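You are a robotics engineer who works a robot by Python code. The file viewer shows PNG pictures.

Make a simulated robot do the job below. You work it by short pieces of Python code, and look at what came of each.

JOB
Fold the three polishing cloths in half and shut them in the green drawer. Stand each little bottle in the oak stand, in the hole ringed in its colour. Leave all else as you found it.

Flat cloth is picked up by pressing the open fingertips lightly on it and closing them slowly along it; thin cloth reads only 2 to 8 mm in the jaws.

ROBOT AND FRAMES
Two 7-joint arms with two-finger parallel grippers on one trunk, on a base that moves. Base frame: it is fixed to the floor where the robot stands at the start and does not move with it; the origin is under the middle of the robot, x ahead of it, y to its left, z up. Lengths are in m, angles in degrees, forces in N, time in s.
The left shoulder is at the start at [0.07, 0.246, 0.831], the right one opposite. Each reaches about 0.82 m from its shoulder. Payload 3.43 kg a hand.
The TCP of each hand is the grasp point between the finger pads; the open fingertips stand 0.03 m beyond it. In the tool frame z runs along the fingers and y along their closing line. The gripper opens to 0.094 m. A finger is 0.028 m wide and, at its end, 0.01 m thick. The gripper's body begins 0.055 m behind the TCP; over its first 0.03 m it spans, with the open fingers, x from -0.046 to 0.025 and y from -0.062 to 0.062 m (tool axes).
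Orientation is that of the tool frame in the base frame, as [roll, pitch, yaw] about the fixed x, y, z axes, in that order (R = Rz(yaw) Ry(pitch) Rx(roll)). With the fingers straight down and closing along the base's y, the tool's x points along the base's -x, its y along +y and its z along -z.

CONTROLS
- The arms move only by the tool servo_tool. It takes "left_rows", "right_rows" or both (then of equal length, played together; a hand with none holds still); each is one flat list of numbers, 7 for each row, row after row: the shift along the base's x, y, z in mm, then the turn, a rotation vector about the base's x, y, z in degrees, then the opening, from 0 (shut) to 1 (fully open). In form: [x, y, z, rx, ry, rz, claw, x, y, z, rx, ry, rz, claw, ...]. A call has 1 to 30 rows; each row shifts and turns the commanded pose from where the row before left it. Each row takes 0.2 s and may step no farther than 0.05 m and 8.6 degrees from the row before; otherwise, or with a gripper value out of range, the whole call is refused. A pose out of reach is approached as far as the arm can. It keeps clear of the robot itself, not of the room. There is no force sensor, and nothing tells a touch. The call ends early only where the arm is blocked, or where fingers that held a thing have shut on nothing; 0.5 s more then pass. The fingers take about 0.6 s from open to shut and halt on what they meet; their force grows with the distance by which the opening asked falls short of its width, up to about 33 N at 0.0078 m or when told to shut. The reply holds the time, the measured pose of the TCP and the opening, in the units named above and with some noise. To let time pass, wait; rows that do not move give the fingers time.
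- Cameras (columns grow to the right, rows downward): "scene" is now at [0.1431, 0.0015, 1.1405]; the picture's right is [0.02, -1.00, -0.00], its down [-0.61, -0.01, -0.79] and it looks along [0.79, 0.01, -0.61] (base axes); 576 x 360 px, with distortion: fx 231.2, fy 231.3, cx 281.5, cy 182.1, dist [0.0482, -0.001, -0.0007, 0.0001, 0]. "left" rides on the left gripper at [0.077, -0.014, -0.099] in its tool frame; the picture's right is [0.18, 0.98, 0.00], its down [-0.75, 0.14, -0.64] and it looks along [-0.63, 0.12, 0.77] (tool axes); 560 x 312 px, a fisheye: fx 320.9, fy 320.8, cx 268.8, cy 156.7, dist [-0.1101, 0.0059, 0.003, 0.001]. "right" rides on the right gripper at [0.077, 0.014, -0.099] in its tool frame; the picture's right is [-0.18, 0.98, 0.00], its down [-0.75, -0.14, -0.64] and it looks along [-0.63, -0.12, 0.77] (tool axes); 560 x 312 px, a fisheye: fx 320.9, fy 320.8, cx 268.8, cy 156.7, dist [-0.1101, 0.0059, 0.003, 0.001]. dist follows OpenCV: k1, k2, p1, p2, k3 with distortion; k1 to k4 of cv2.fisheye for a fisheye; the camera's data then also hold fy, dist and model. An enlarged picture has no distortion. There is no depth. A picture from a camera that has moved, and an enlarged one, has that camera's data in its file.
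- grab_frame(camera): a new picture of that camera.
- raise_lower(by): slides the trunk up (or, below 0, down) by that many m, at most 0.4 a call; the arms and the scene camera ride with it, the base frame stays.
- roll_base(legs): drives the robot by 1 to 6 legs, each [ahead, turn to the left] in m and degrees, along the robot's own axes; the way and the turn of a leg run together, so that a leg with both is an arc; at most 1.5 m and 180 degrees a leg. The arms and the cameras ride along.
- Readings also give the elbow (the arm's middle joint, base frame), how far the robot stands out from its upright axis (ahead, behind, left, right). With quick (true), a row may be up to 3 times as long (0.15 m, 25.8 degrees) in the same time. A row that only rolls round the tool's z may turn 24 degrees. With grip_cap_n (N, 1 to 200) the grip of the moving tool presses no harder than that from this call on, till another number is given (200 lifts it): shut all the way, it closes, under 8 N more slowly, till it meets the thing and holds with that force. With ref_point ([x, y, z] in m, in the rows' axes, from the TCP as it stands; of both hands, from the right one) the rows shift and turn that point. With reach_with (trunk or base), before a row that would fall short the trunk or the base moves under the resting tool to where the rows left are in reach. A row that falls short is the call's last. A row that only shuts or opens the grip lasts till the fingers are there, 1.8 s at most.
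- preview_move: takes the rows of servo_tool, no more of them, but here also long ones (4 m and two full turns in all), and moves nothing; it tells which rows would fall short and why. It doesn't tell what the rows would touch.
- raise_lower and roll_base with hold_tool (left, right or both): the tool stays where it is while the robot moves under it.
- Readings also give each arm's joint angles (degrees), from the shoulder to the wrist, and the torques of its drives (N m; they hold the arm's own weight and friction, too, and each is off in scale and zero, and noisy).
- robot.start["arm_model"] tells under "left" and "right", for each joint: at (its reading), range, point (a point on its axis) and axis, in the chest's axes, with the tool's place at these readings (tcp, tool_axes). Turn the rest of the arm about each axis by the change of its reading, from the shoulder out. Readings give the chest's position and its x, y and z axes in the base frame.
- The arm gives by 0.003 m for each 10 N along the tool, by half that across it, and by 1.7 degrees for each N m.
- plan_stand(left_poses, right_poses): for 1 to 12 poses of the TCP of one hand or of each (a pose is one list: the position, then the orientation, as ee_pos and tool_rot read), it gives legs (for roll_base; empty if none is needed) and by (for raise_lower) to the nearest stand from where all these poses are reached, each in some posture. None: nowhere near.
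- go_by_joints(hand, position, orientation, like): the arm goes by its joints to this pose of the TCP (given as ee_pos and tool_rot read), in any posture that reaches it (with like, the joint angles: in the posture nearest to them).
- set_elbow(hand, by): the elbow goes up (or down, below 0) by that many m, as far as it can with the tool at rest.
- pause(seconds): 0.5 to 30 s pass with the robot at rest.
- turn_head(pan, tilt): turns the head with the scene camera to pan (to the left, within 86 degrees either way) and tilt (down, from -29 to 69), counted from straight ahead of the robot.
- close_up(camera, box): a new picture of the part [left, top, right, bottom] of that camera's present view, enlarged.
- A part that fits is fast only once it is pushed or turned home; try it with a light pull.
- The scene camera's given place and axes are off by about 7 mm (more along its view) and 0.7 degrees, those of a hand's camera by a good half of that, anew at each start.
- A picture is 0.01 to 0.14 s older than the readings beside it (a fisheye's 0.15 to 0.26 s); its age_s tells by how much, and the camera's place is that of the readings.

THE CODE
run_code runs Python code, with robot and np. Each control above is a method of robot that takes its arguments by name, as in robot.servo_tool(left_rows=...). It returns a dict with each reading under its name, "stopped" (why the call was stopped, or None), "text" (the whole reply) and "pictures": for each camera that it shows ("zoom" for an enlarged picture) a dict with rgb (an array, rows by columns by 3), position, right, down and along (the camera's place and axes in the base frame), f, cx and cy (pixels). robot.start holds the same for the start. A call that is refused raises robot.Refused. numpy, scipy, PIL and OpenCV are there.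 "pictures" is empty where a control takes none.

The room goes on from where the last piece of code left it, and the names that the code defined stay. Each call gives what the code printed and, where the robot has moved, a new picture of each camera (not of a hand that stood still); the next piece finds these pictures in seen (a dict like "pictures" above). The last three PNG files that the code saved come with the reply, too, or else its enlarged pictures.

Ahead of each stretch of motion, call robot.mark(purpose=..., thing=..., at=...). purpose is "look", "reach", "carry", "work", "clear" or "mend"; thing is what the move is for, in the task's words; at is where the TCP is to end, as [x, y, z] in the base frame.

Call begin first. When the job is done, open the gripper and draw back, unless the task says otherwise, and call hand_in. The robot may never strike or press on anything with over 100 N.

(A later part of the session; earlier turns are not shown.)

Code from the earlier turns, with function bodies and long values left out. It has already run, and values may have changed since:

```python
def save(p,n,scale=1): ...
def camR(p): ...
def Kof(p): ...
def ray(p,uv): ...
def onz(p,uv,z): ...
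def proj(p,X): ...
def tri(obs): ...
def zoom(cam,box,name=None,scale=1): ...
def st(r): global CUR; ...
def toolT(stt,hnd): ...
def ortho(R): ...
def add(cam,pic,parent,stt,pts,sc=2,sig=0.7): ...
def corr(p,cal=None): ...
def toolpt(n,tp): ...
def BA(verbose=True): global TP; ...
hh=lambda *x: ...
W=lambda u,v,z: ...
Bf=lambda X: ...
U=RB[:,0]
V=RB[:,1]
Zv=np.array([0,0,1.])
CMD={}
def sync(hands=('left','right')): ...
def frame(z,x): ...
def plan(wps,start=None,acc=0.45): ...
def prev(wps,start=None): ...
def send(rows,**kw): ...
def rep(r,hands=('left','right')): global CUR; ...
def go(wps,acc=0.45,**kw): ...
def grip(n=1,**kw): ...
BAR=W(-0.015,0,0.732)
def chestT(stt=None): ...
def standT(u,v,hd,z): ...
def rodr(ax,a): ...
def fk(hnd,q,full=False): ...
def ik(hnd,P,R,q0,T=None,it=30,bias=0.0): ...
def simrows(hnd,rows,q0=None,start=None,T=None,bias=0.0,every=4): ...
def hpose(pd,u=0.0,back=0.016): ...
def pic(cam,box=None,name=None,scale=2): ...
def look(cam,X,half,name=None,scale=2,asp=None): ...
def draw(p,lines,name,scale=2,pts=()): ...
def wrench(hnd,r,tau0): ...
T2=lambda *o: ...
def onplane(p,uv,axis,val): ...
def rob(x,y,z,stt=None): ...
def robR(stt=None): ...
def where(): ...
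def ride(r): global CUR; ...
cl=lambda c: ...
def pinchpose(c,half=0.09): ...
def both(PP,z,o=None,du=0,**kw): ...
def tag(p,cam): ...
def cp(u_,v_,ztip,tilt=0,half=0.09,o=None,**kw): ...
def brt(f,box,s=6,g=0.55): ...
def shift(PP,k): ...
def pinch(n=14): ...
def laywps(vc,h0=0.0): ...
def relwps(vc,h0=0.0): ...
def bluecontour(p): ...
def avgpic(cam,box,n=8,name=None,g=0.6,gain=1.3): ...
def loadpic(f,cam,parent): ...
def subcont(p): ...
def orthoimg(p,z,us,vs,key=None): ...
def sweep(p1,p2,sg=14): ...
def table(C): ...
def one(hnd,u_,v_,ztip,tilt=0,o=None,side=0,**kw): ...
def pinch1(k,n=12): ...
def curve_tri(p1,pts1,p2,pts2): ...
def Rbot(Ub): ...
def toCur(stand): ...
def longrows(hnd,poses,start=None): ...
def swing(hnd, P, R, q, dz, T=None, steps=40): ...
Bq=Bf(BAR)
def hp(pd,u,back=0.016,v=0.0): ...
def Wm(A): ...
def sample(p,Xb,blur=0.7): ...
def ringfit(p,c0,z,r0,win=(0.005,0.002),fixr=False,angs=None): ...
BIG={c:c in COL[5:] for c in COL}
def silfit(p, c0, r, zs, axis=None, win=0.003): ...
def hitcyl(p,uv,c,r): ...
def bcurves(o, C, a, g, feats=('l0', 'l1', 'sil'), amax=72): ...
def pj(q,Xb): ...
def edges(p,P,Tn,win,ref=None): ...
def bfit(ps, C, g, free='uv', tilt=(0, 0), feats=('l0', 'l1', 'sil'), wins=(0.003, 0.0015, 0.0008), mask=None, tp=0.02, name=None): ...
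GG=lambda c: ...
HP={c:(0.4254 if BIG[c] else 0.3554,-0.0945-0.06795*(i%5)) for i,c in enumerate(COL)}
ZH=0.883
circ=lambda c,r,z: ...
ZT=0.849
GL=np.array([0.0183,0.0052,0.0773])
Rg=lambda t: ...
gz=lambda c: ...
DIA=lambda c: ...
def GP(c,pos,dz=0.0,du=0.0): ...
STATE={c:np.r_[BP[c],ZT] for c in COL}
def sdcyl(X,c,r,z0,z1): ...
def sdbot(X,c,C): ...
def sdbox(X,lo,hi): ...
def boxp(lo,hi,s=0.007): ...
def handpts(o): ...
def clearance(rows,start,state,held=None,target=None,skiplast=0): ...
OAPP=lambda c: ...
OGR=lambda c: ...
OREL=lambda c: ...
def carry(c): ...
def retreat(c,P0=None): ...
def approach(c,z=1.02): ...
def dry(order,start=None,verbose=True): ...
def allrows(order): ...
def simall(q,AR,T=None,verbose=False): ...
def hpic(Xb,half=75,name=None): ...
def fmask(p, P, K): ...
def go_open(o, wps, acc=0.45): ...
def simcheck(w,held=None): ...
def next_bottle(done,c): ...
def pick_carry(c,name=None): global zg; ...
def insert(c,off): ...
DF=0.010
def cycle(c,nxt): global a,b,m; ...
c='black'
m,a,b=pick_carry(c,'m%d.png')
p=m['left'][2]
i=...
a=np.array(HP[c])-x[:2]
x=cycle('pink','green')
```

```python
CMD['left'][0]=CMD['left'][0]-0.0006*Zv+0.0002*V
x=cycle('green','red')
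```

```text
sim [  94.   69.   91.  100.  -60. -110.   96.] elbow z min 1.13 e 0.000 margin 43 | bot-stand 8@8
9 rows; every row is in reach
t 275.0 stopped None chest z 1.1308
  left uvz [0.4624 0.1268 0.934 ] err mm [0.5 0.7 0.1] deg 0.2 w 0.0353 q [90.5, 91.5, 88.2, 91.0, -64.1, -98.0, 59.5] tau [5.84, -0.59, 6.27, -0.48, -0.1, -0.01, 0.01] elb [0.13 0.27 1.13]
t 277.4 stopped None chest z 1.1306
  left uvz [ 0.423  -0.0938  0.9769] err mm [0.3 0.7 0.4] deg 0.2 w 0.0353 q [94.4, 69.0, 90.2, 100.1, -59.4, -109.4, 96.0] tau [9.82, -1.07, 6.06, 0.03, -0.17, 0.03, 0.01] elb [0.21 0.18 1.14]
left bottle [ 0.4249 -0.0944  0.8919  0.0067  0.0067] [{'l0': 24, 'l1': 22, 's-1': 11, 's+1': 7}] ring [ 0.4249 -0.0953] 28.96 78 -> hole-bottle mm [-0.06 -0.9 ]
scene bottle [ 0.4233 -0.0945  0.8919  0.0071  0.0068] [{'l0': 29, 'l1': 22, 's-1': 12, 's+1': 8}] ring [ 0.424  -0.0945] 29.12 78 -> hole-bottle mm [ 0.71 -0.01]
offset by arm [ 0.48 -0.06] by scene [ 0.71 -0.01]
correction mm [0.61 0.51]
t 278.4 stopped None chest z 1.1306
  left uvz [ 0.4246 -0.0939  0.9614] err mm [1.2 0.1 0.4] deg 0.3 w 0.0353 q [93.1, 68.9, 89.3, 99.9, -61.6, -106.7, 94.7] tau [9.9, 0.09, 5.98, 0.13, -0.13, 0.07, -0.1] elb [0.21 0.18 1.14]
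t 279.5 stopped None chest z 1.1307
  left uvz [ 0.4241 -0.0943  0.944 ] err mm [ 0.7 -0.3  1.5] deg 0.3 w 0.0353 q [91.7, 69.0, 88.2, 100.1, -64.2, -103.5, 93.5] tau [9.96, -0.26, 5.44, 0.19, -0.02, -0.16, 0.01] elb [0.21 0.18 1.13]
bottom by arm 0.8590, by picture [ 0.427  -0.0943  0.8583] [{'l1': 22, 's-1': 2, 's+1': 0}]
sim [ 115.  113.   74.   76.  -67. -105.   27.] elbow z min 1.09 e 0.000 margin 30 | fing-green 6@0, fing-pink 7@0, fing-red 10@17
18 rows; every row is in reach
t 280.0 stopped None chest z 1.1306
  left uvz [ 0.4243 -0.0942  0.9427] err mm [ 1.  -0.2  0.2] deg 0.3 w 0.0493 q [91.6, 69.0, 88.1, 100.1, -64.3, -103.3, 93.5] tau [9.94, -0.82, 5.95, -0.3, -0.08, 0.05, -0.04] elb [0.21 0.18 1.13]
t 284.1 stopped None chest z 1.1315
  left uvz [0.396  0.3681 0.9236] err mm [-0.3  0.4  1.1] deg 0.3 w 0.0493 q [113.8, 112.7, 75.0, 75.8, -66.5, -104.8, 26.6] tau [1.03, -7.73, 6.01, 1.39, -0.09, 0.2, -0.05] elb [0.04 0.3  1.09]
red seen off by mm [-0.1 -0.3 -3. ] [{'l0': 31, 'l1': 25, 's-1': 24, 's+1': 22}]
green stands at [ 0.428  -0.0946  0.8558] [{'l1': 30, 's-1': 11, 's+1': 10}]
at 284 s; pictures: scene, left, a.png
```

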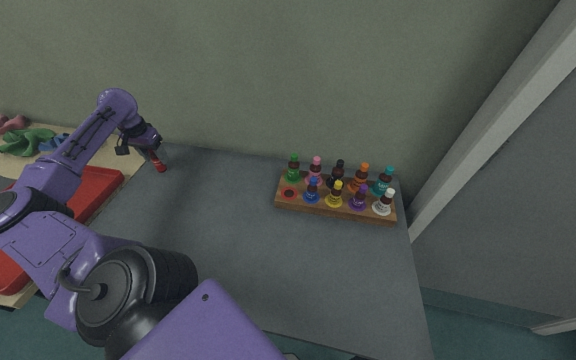

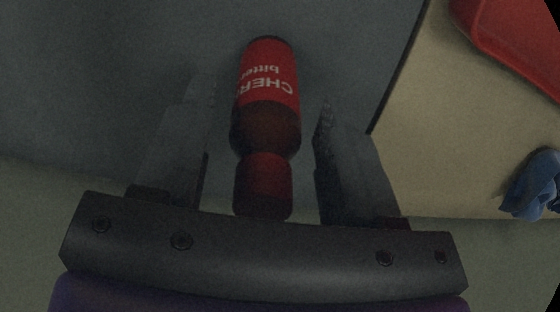

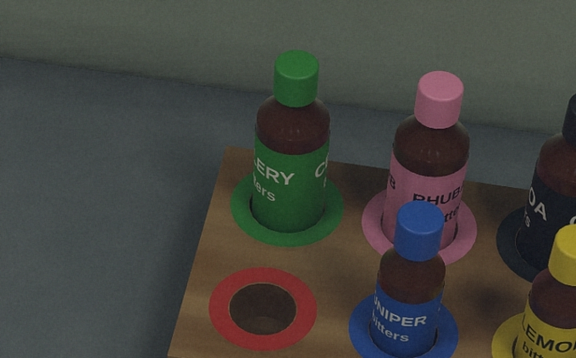

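```python
c='red'; cycle(c,None)
STATE[c]=np.r_[HP[c],ZT+DF]; o0=CMD['left'][2]; CMD['left'][2]=OREL(c)
Pend=W(0.27,-0.03,1.03)
w=retreat(c,CMD['left'][0])[1:]+[dict(left=(Pend,Rg(8),0.9))]; ok=simcheck(w); CMD['left'][2]=o0
if ok:
    robot.mark(purpose='clear',thing='red bottle',at=[float(x) for x in Pend])
    grip(left=OREL(c)); r=go(w)
    pF=look('scene',W(0.39,-0.23,0.91),72,'a.png')
```

```text
sim [ 102.   75.   81.  117.  -60. -107.  105.] elbow z min 1.09 e 0.000 margin 25 | bot-stand 8@13
14 rows; every row is in reach
t 284.9 stopped None chest z 1.1315
  left uvz [0.3961 0.368  0.9235] err mm [-0.2  0.3  1. ] deg 0.3 w 0.0292 q [113.8, 112.7, 75.0, 75.8, -66.6, -104.7, 26.6] tau [1.06, -8.2, 5.79, 1.28, -0.01, 0.07, 0.0] elb [0.04 0.3  1.09]
t 288.3 stopped None chest z 1.1315
  left uvz [ 0.353  -0.095   0.9653] err mm [ 0.2 -0.5  0.8] deg 0.3 w 0.0292 q [101.6, 75.5, 81.1, 116.7, -60.1, -106.8, 104.7] tau [8.27, -2.34, 6.06, -0.59, -0.18, -0.01, -0.12] elb [0.19 0.21 1.15]
left bottle [ 0.355  -0.0952  0.8908  0.0069  0.0034] [{'l0': 26, 'l1': 20, 's-1': 11, 's+1': 3}] ring [ 0.3549 -0.0963] 25.96 78 -> hole-bottle mm [-0.01 -1.12]
scene bottle [ 0.353  -0.0955  0.8908  0.008   0.005 ] [{'l0': 28, 'l1': 9, 's-1': 10, 's+1': 6}] ring [ 0.3537 -0.0946] 26.1 78 -> hole-bottle mm [0.65 0.9 ]
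offset by arm [0.44 0.71] by scene [0.65 0.9 ]
correction mm [0.49 0.53]
t 289.3 stopped None chest z 1.1315
  left uvz [ 0.3533 -0.0942  0.9508] err mm [ 0.1 -0.3  0.3] deg 0.3 w 0.0292 q [100.3, 75.6, 80.0, 116.8, -62.6, -104.2, 103.7] tau [7.93, -1.89, 5.78, -0.1, -0.17, 0.05, -0.07] elb [0.19 0.21 1.14]
t 290.4 stopped None chest z 1.1316
  left uvz [ 0.3534 -0.0944  0.9336] err mm [ 0.2 -0.4  1.6] deg 0.3 w 0.0292 q [98.8, 75.5, 78.8, 116.7, -65.7, -101.1, 102.6] tau [6.99, -2.09, 5.48, 0.35, -0.03, 0.14, 0.05] elb [0.19 0.21 1.14]
bottom by arm 0.8591, by picture [ 0.3564 -0.0943  0.8585] [{'l1': 21, 's-1': 0, 's+1': 0}]
sim [ 113.   93.   85.  135.  -41. -126.  116.] elbow z min 1.13 e 0.000 margin 9 | fing-red 6@0, fing-blue 13@0, fing-stand 18@0
6 rows; every row is in reach
t 291.0 stopped None chest z 1.1315
  left uvz [ 0.3536 -0.0944  0.9321] err mm [ 0.4 -0.4  0.1] deg 0.3 w 0.0432 q [98.7, 75.4, 78.7, 116.7, -66.0, -101.0, 102.6] tau [8.14, -1.36, 5.97, 0.15, -0.09, 0.07, -0.06] elb [0.19 0.21 1.14]
t 292.9 stopped None chest z 1.1315
  left uvz [ 0.2697 -0.0302  1.0307] err mm [-0.3 -0.2  0.7] deg 0.6 w 0.0842 q [115.5, 93.8, 82.8, 135.3, -41.3, -126.0, 115.6] tau [4.63, -4.04, 4.96, -0.72, -0.01, -0.18, 0.03] elb [0.12 0.27 1.13]
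at 293 s; pictures: scene, left, a.png
```

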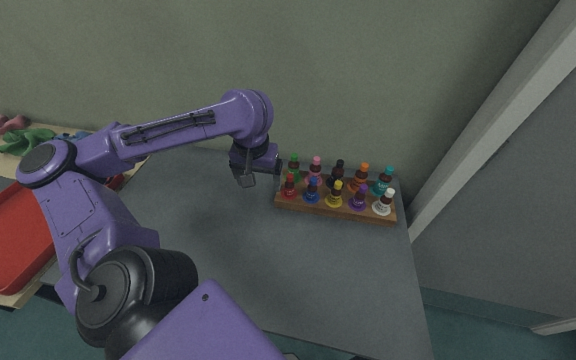

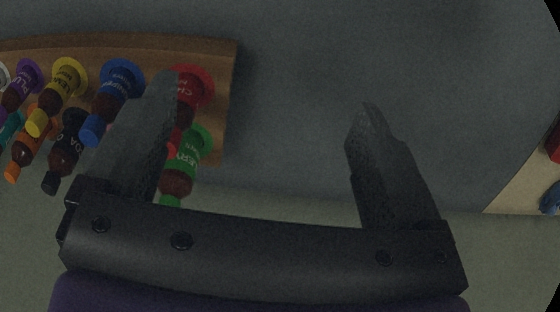

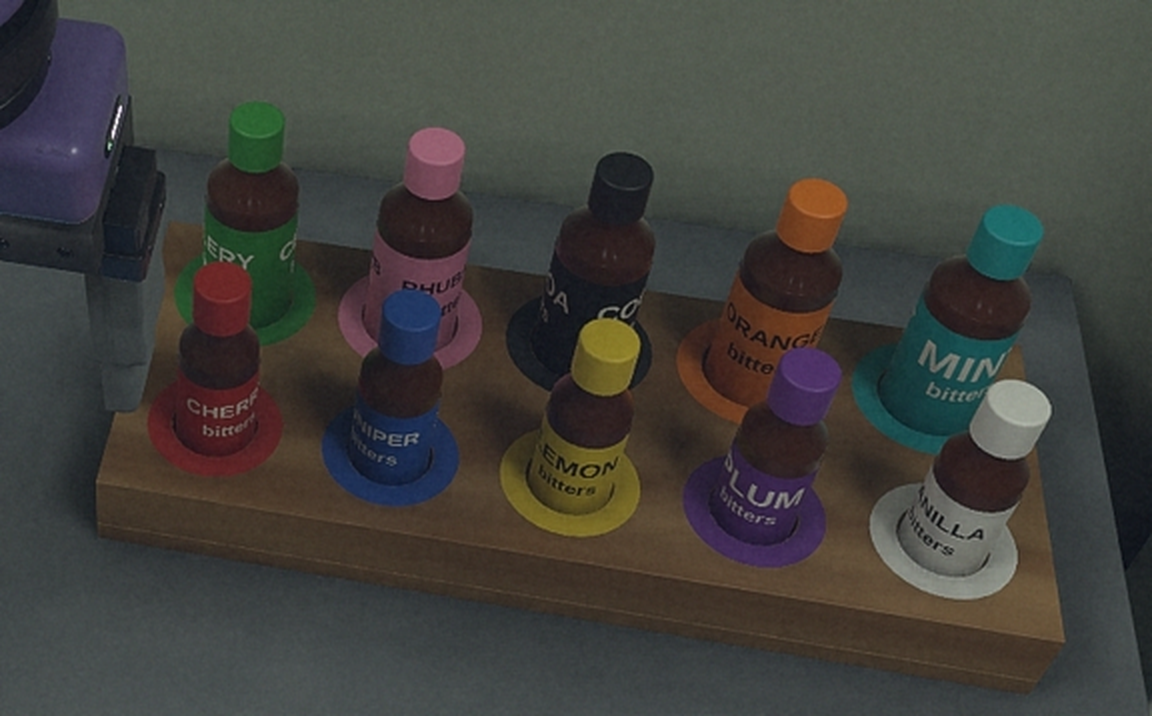

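```python
caps=dict(green=(257,119),pink=(436,147),black=(624,172),orange=(817,199),teal=(1012,227),red=(222,284),blue=(411,311),yellow=(610,342),purple=(811,371),white=(1018,405))
for k,uv in caps.items():
    X=onplane(pF,hh(*uv),0,HP[k][0]-0.00135); print(k,'cap top z %.4f'%X[2],'rise %.1f mm'%((X[2]-(0.967 if BIG[k] else 0.951))*1000),'v off %.1f mm'%((X[1]-HP[k][1])*1000))
print('stand corners',np.round(onplane(pF,hh(97,481),2,ZH),4),np.round(onplane(pF,hh(1064,641),2,ZH),4))
pd_=look('right',BAR,60,None); pd_['rgb']=np.clip(pd_['rgb'].astype(float)*1.8,0,255)
draw(pd_,[[W(Bq[0],-0.065,Bq[2]),W(Bq[0],0.065,Bq[2])]],'a.png',scale=1)
print(CUR['left_width'],CUR['right_width'])
```

```text
green cap top z 0.9784 rise 11.4 mm v off -0.5 mm
pink cap top z 0.9768 rise 9.8 mm v off 0.4 mm
black cap top z 0.9773 rise 10.3 mm v off -0.1 mm
orange cap top z 0.9771 rise 10.1 mm v off -0.7 mm
teal cap top z 0.9766 rise 9.6 mm v off -0.4 mm
red cap top z 0.9609 rise 9.9 mm v off -0.2 mm
blue cap top z 0.9616 rise 10.6 mm v off 0.5 mm
yellow cap top z 0.9610 rise 10.0 mm v off -0.6 mm
purple cap top z 0.9616 rise 10.6 mm v off -0.3 mm
white cap top z 0.9602 rise 9.2 mm v off -0.7 mm
stand corners [ 0.3173 -0.0561  0.883 ] [ 0.3173 -0.405   0.883 ]
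0.0842 0.0479
at 293 s; pictures: a.png
```

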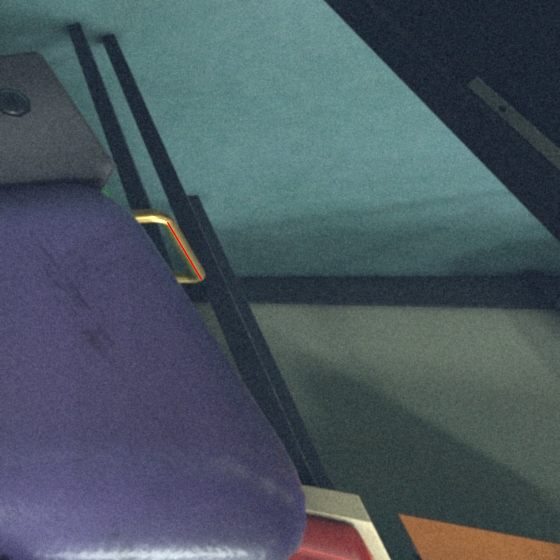

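Request:
hand_in()

```text
Handed in.
```

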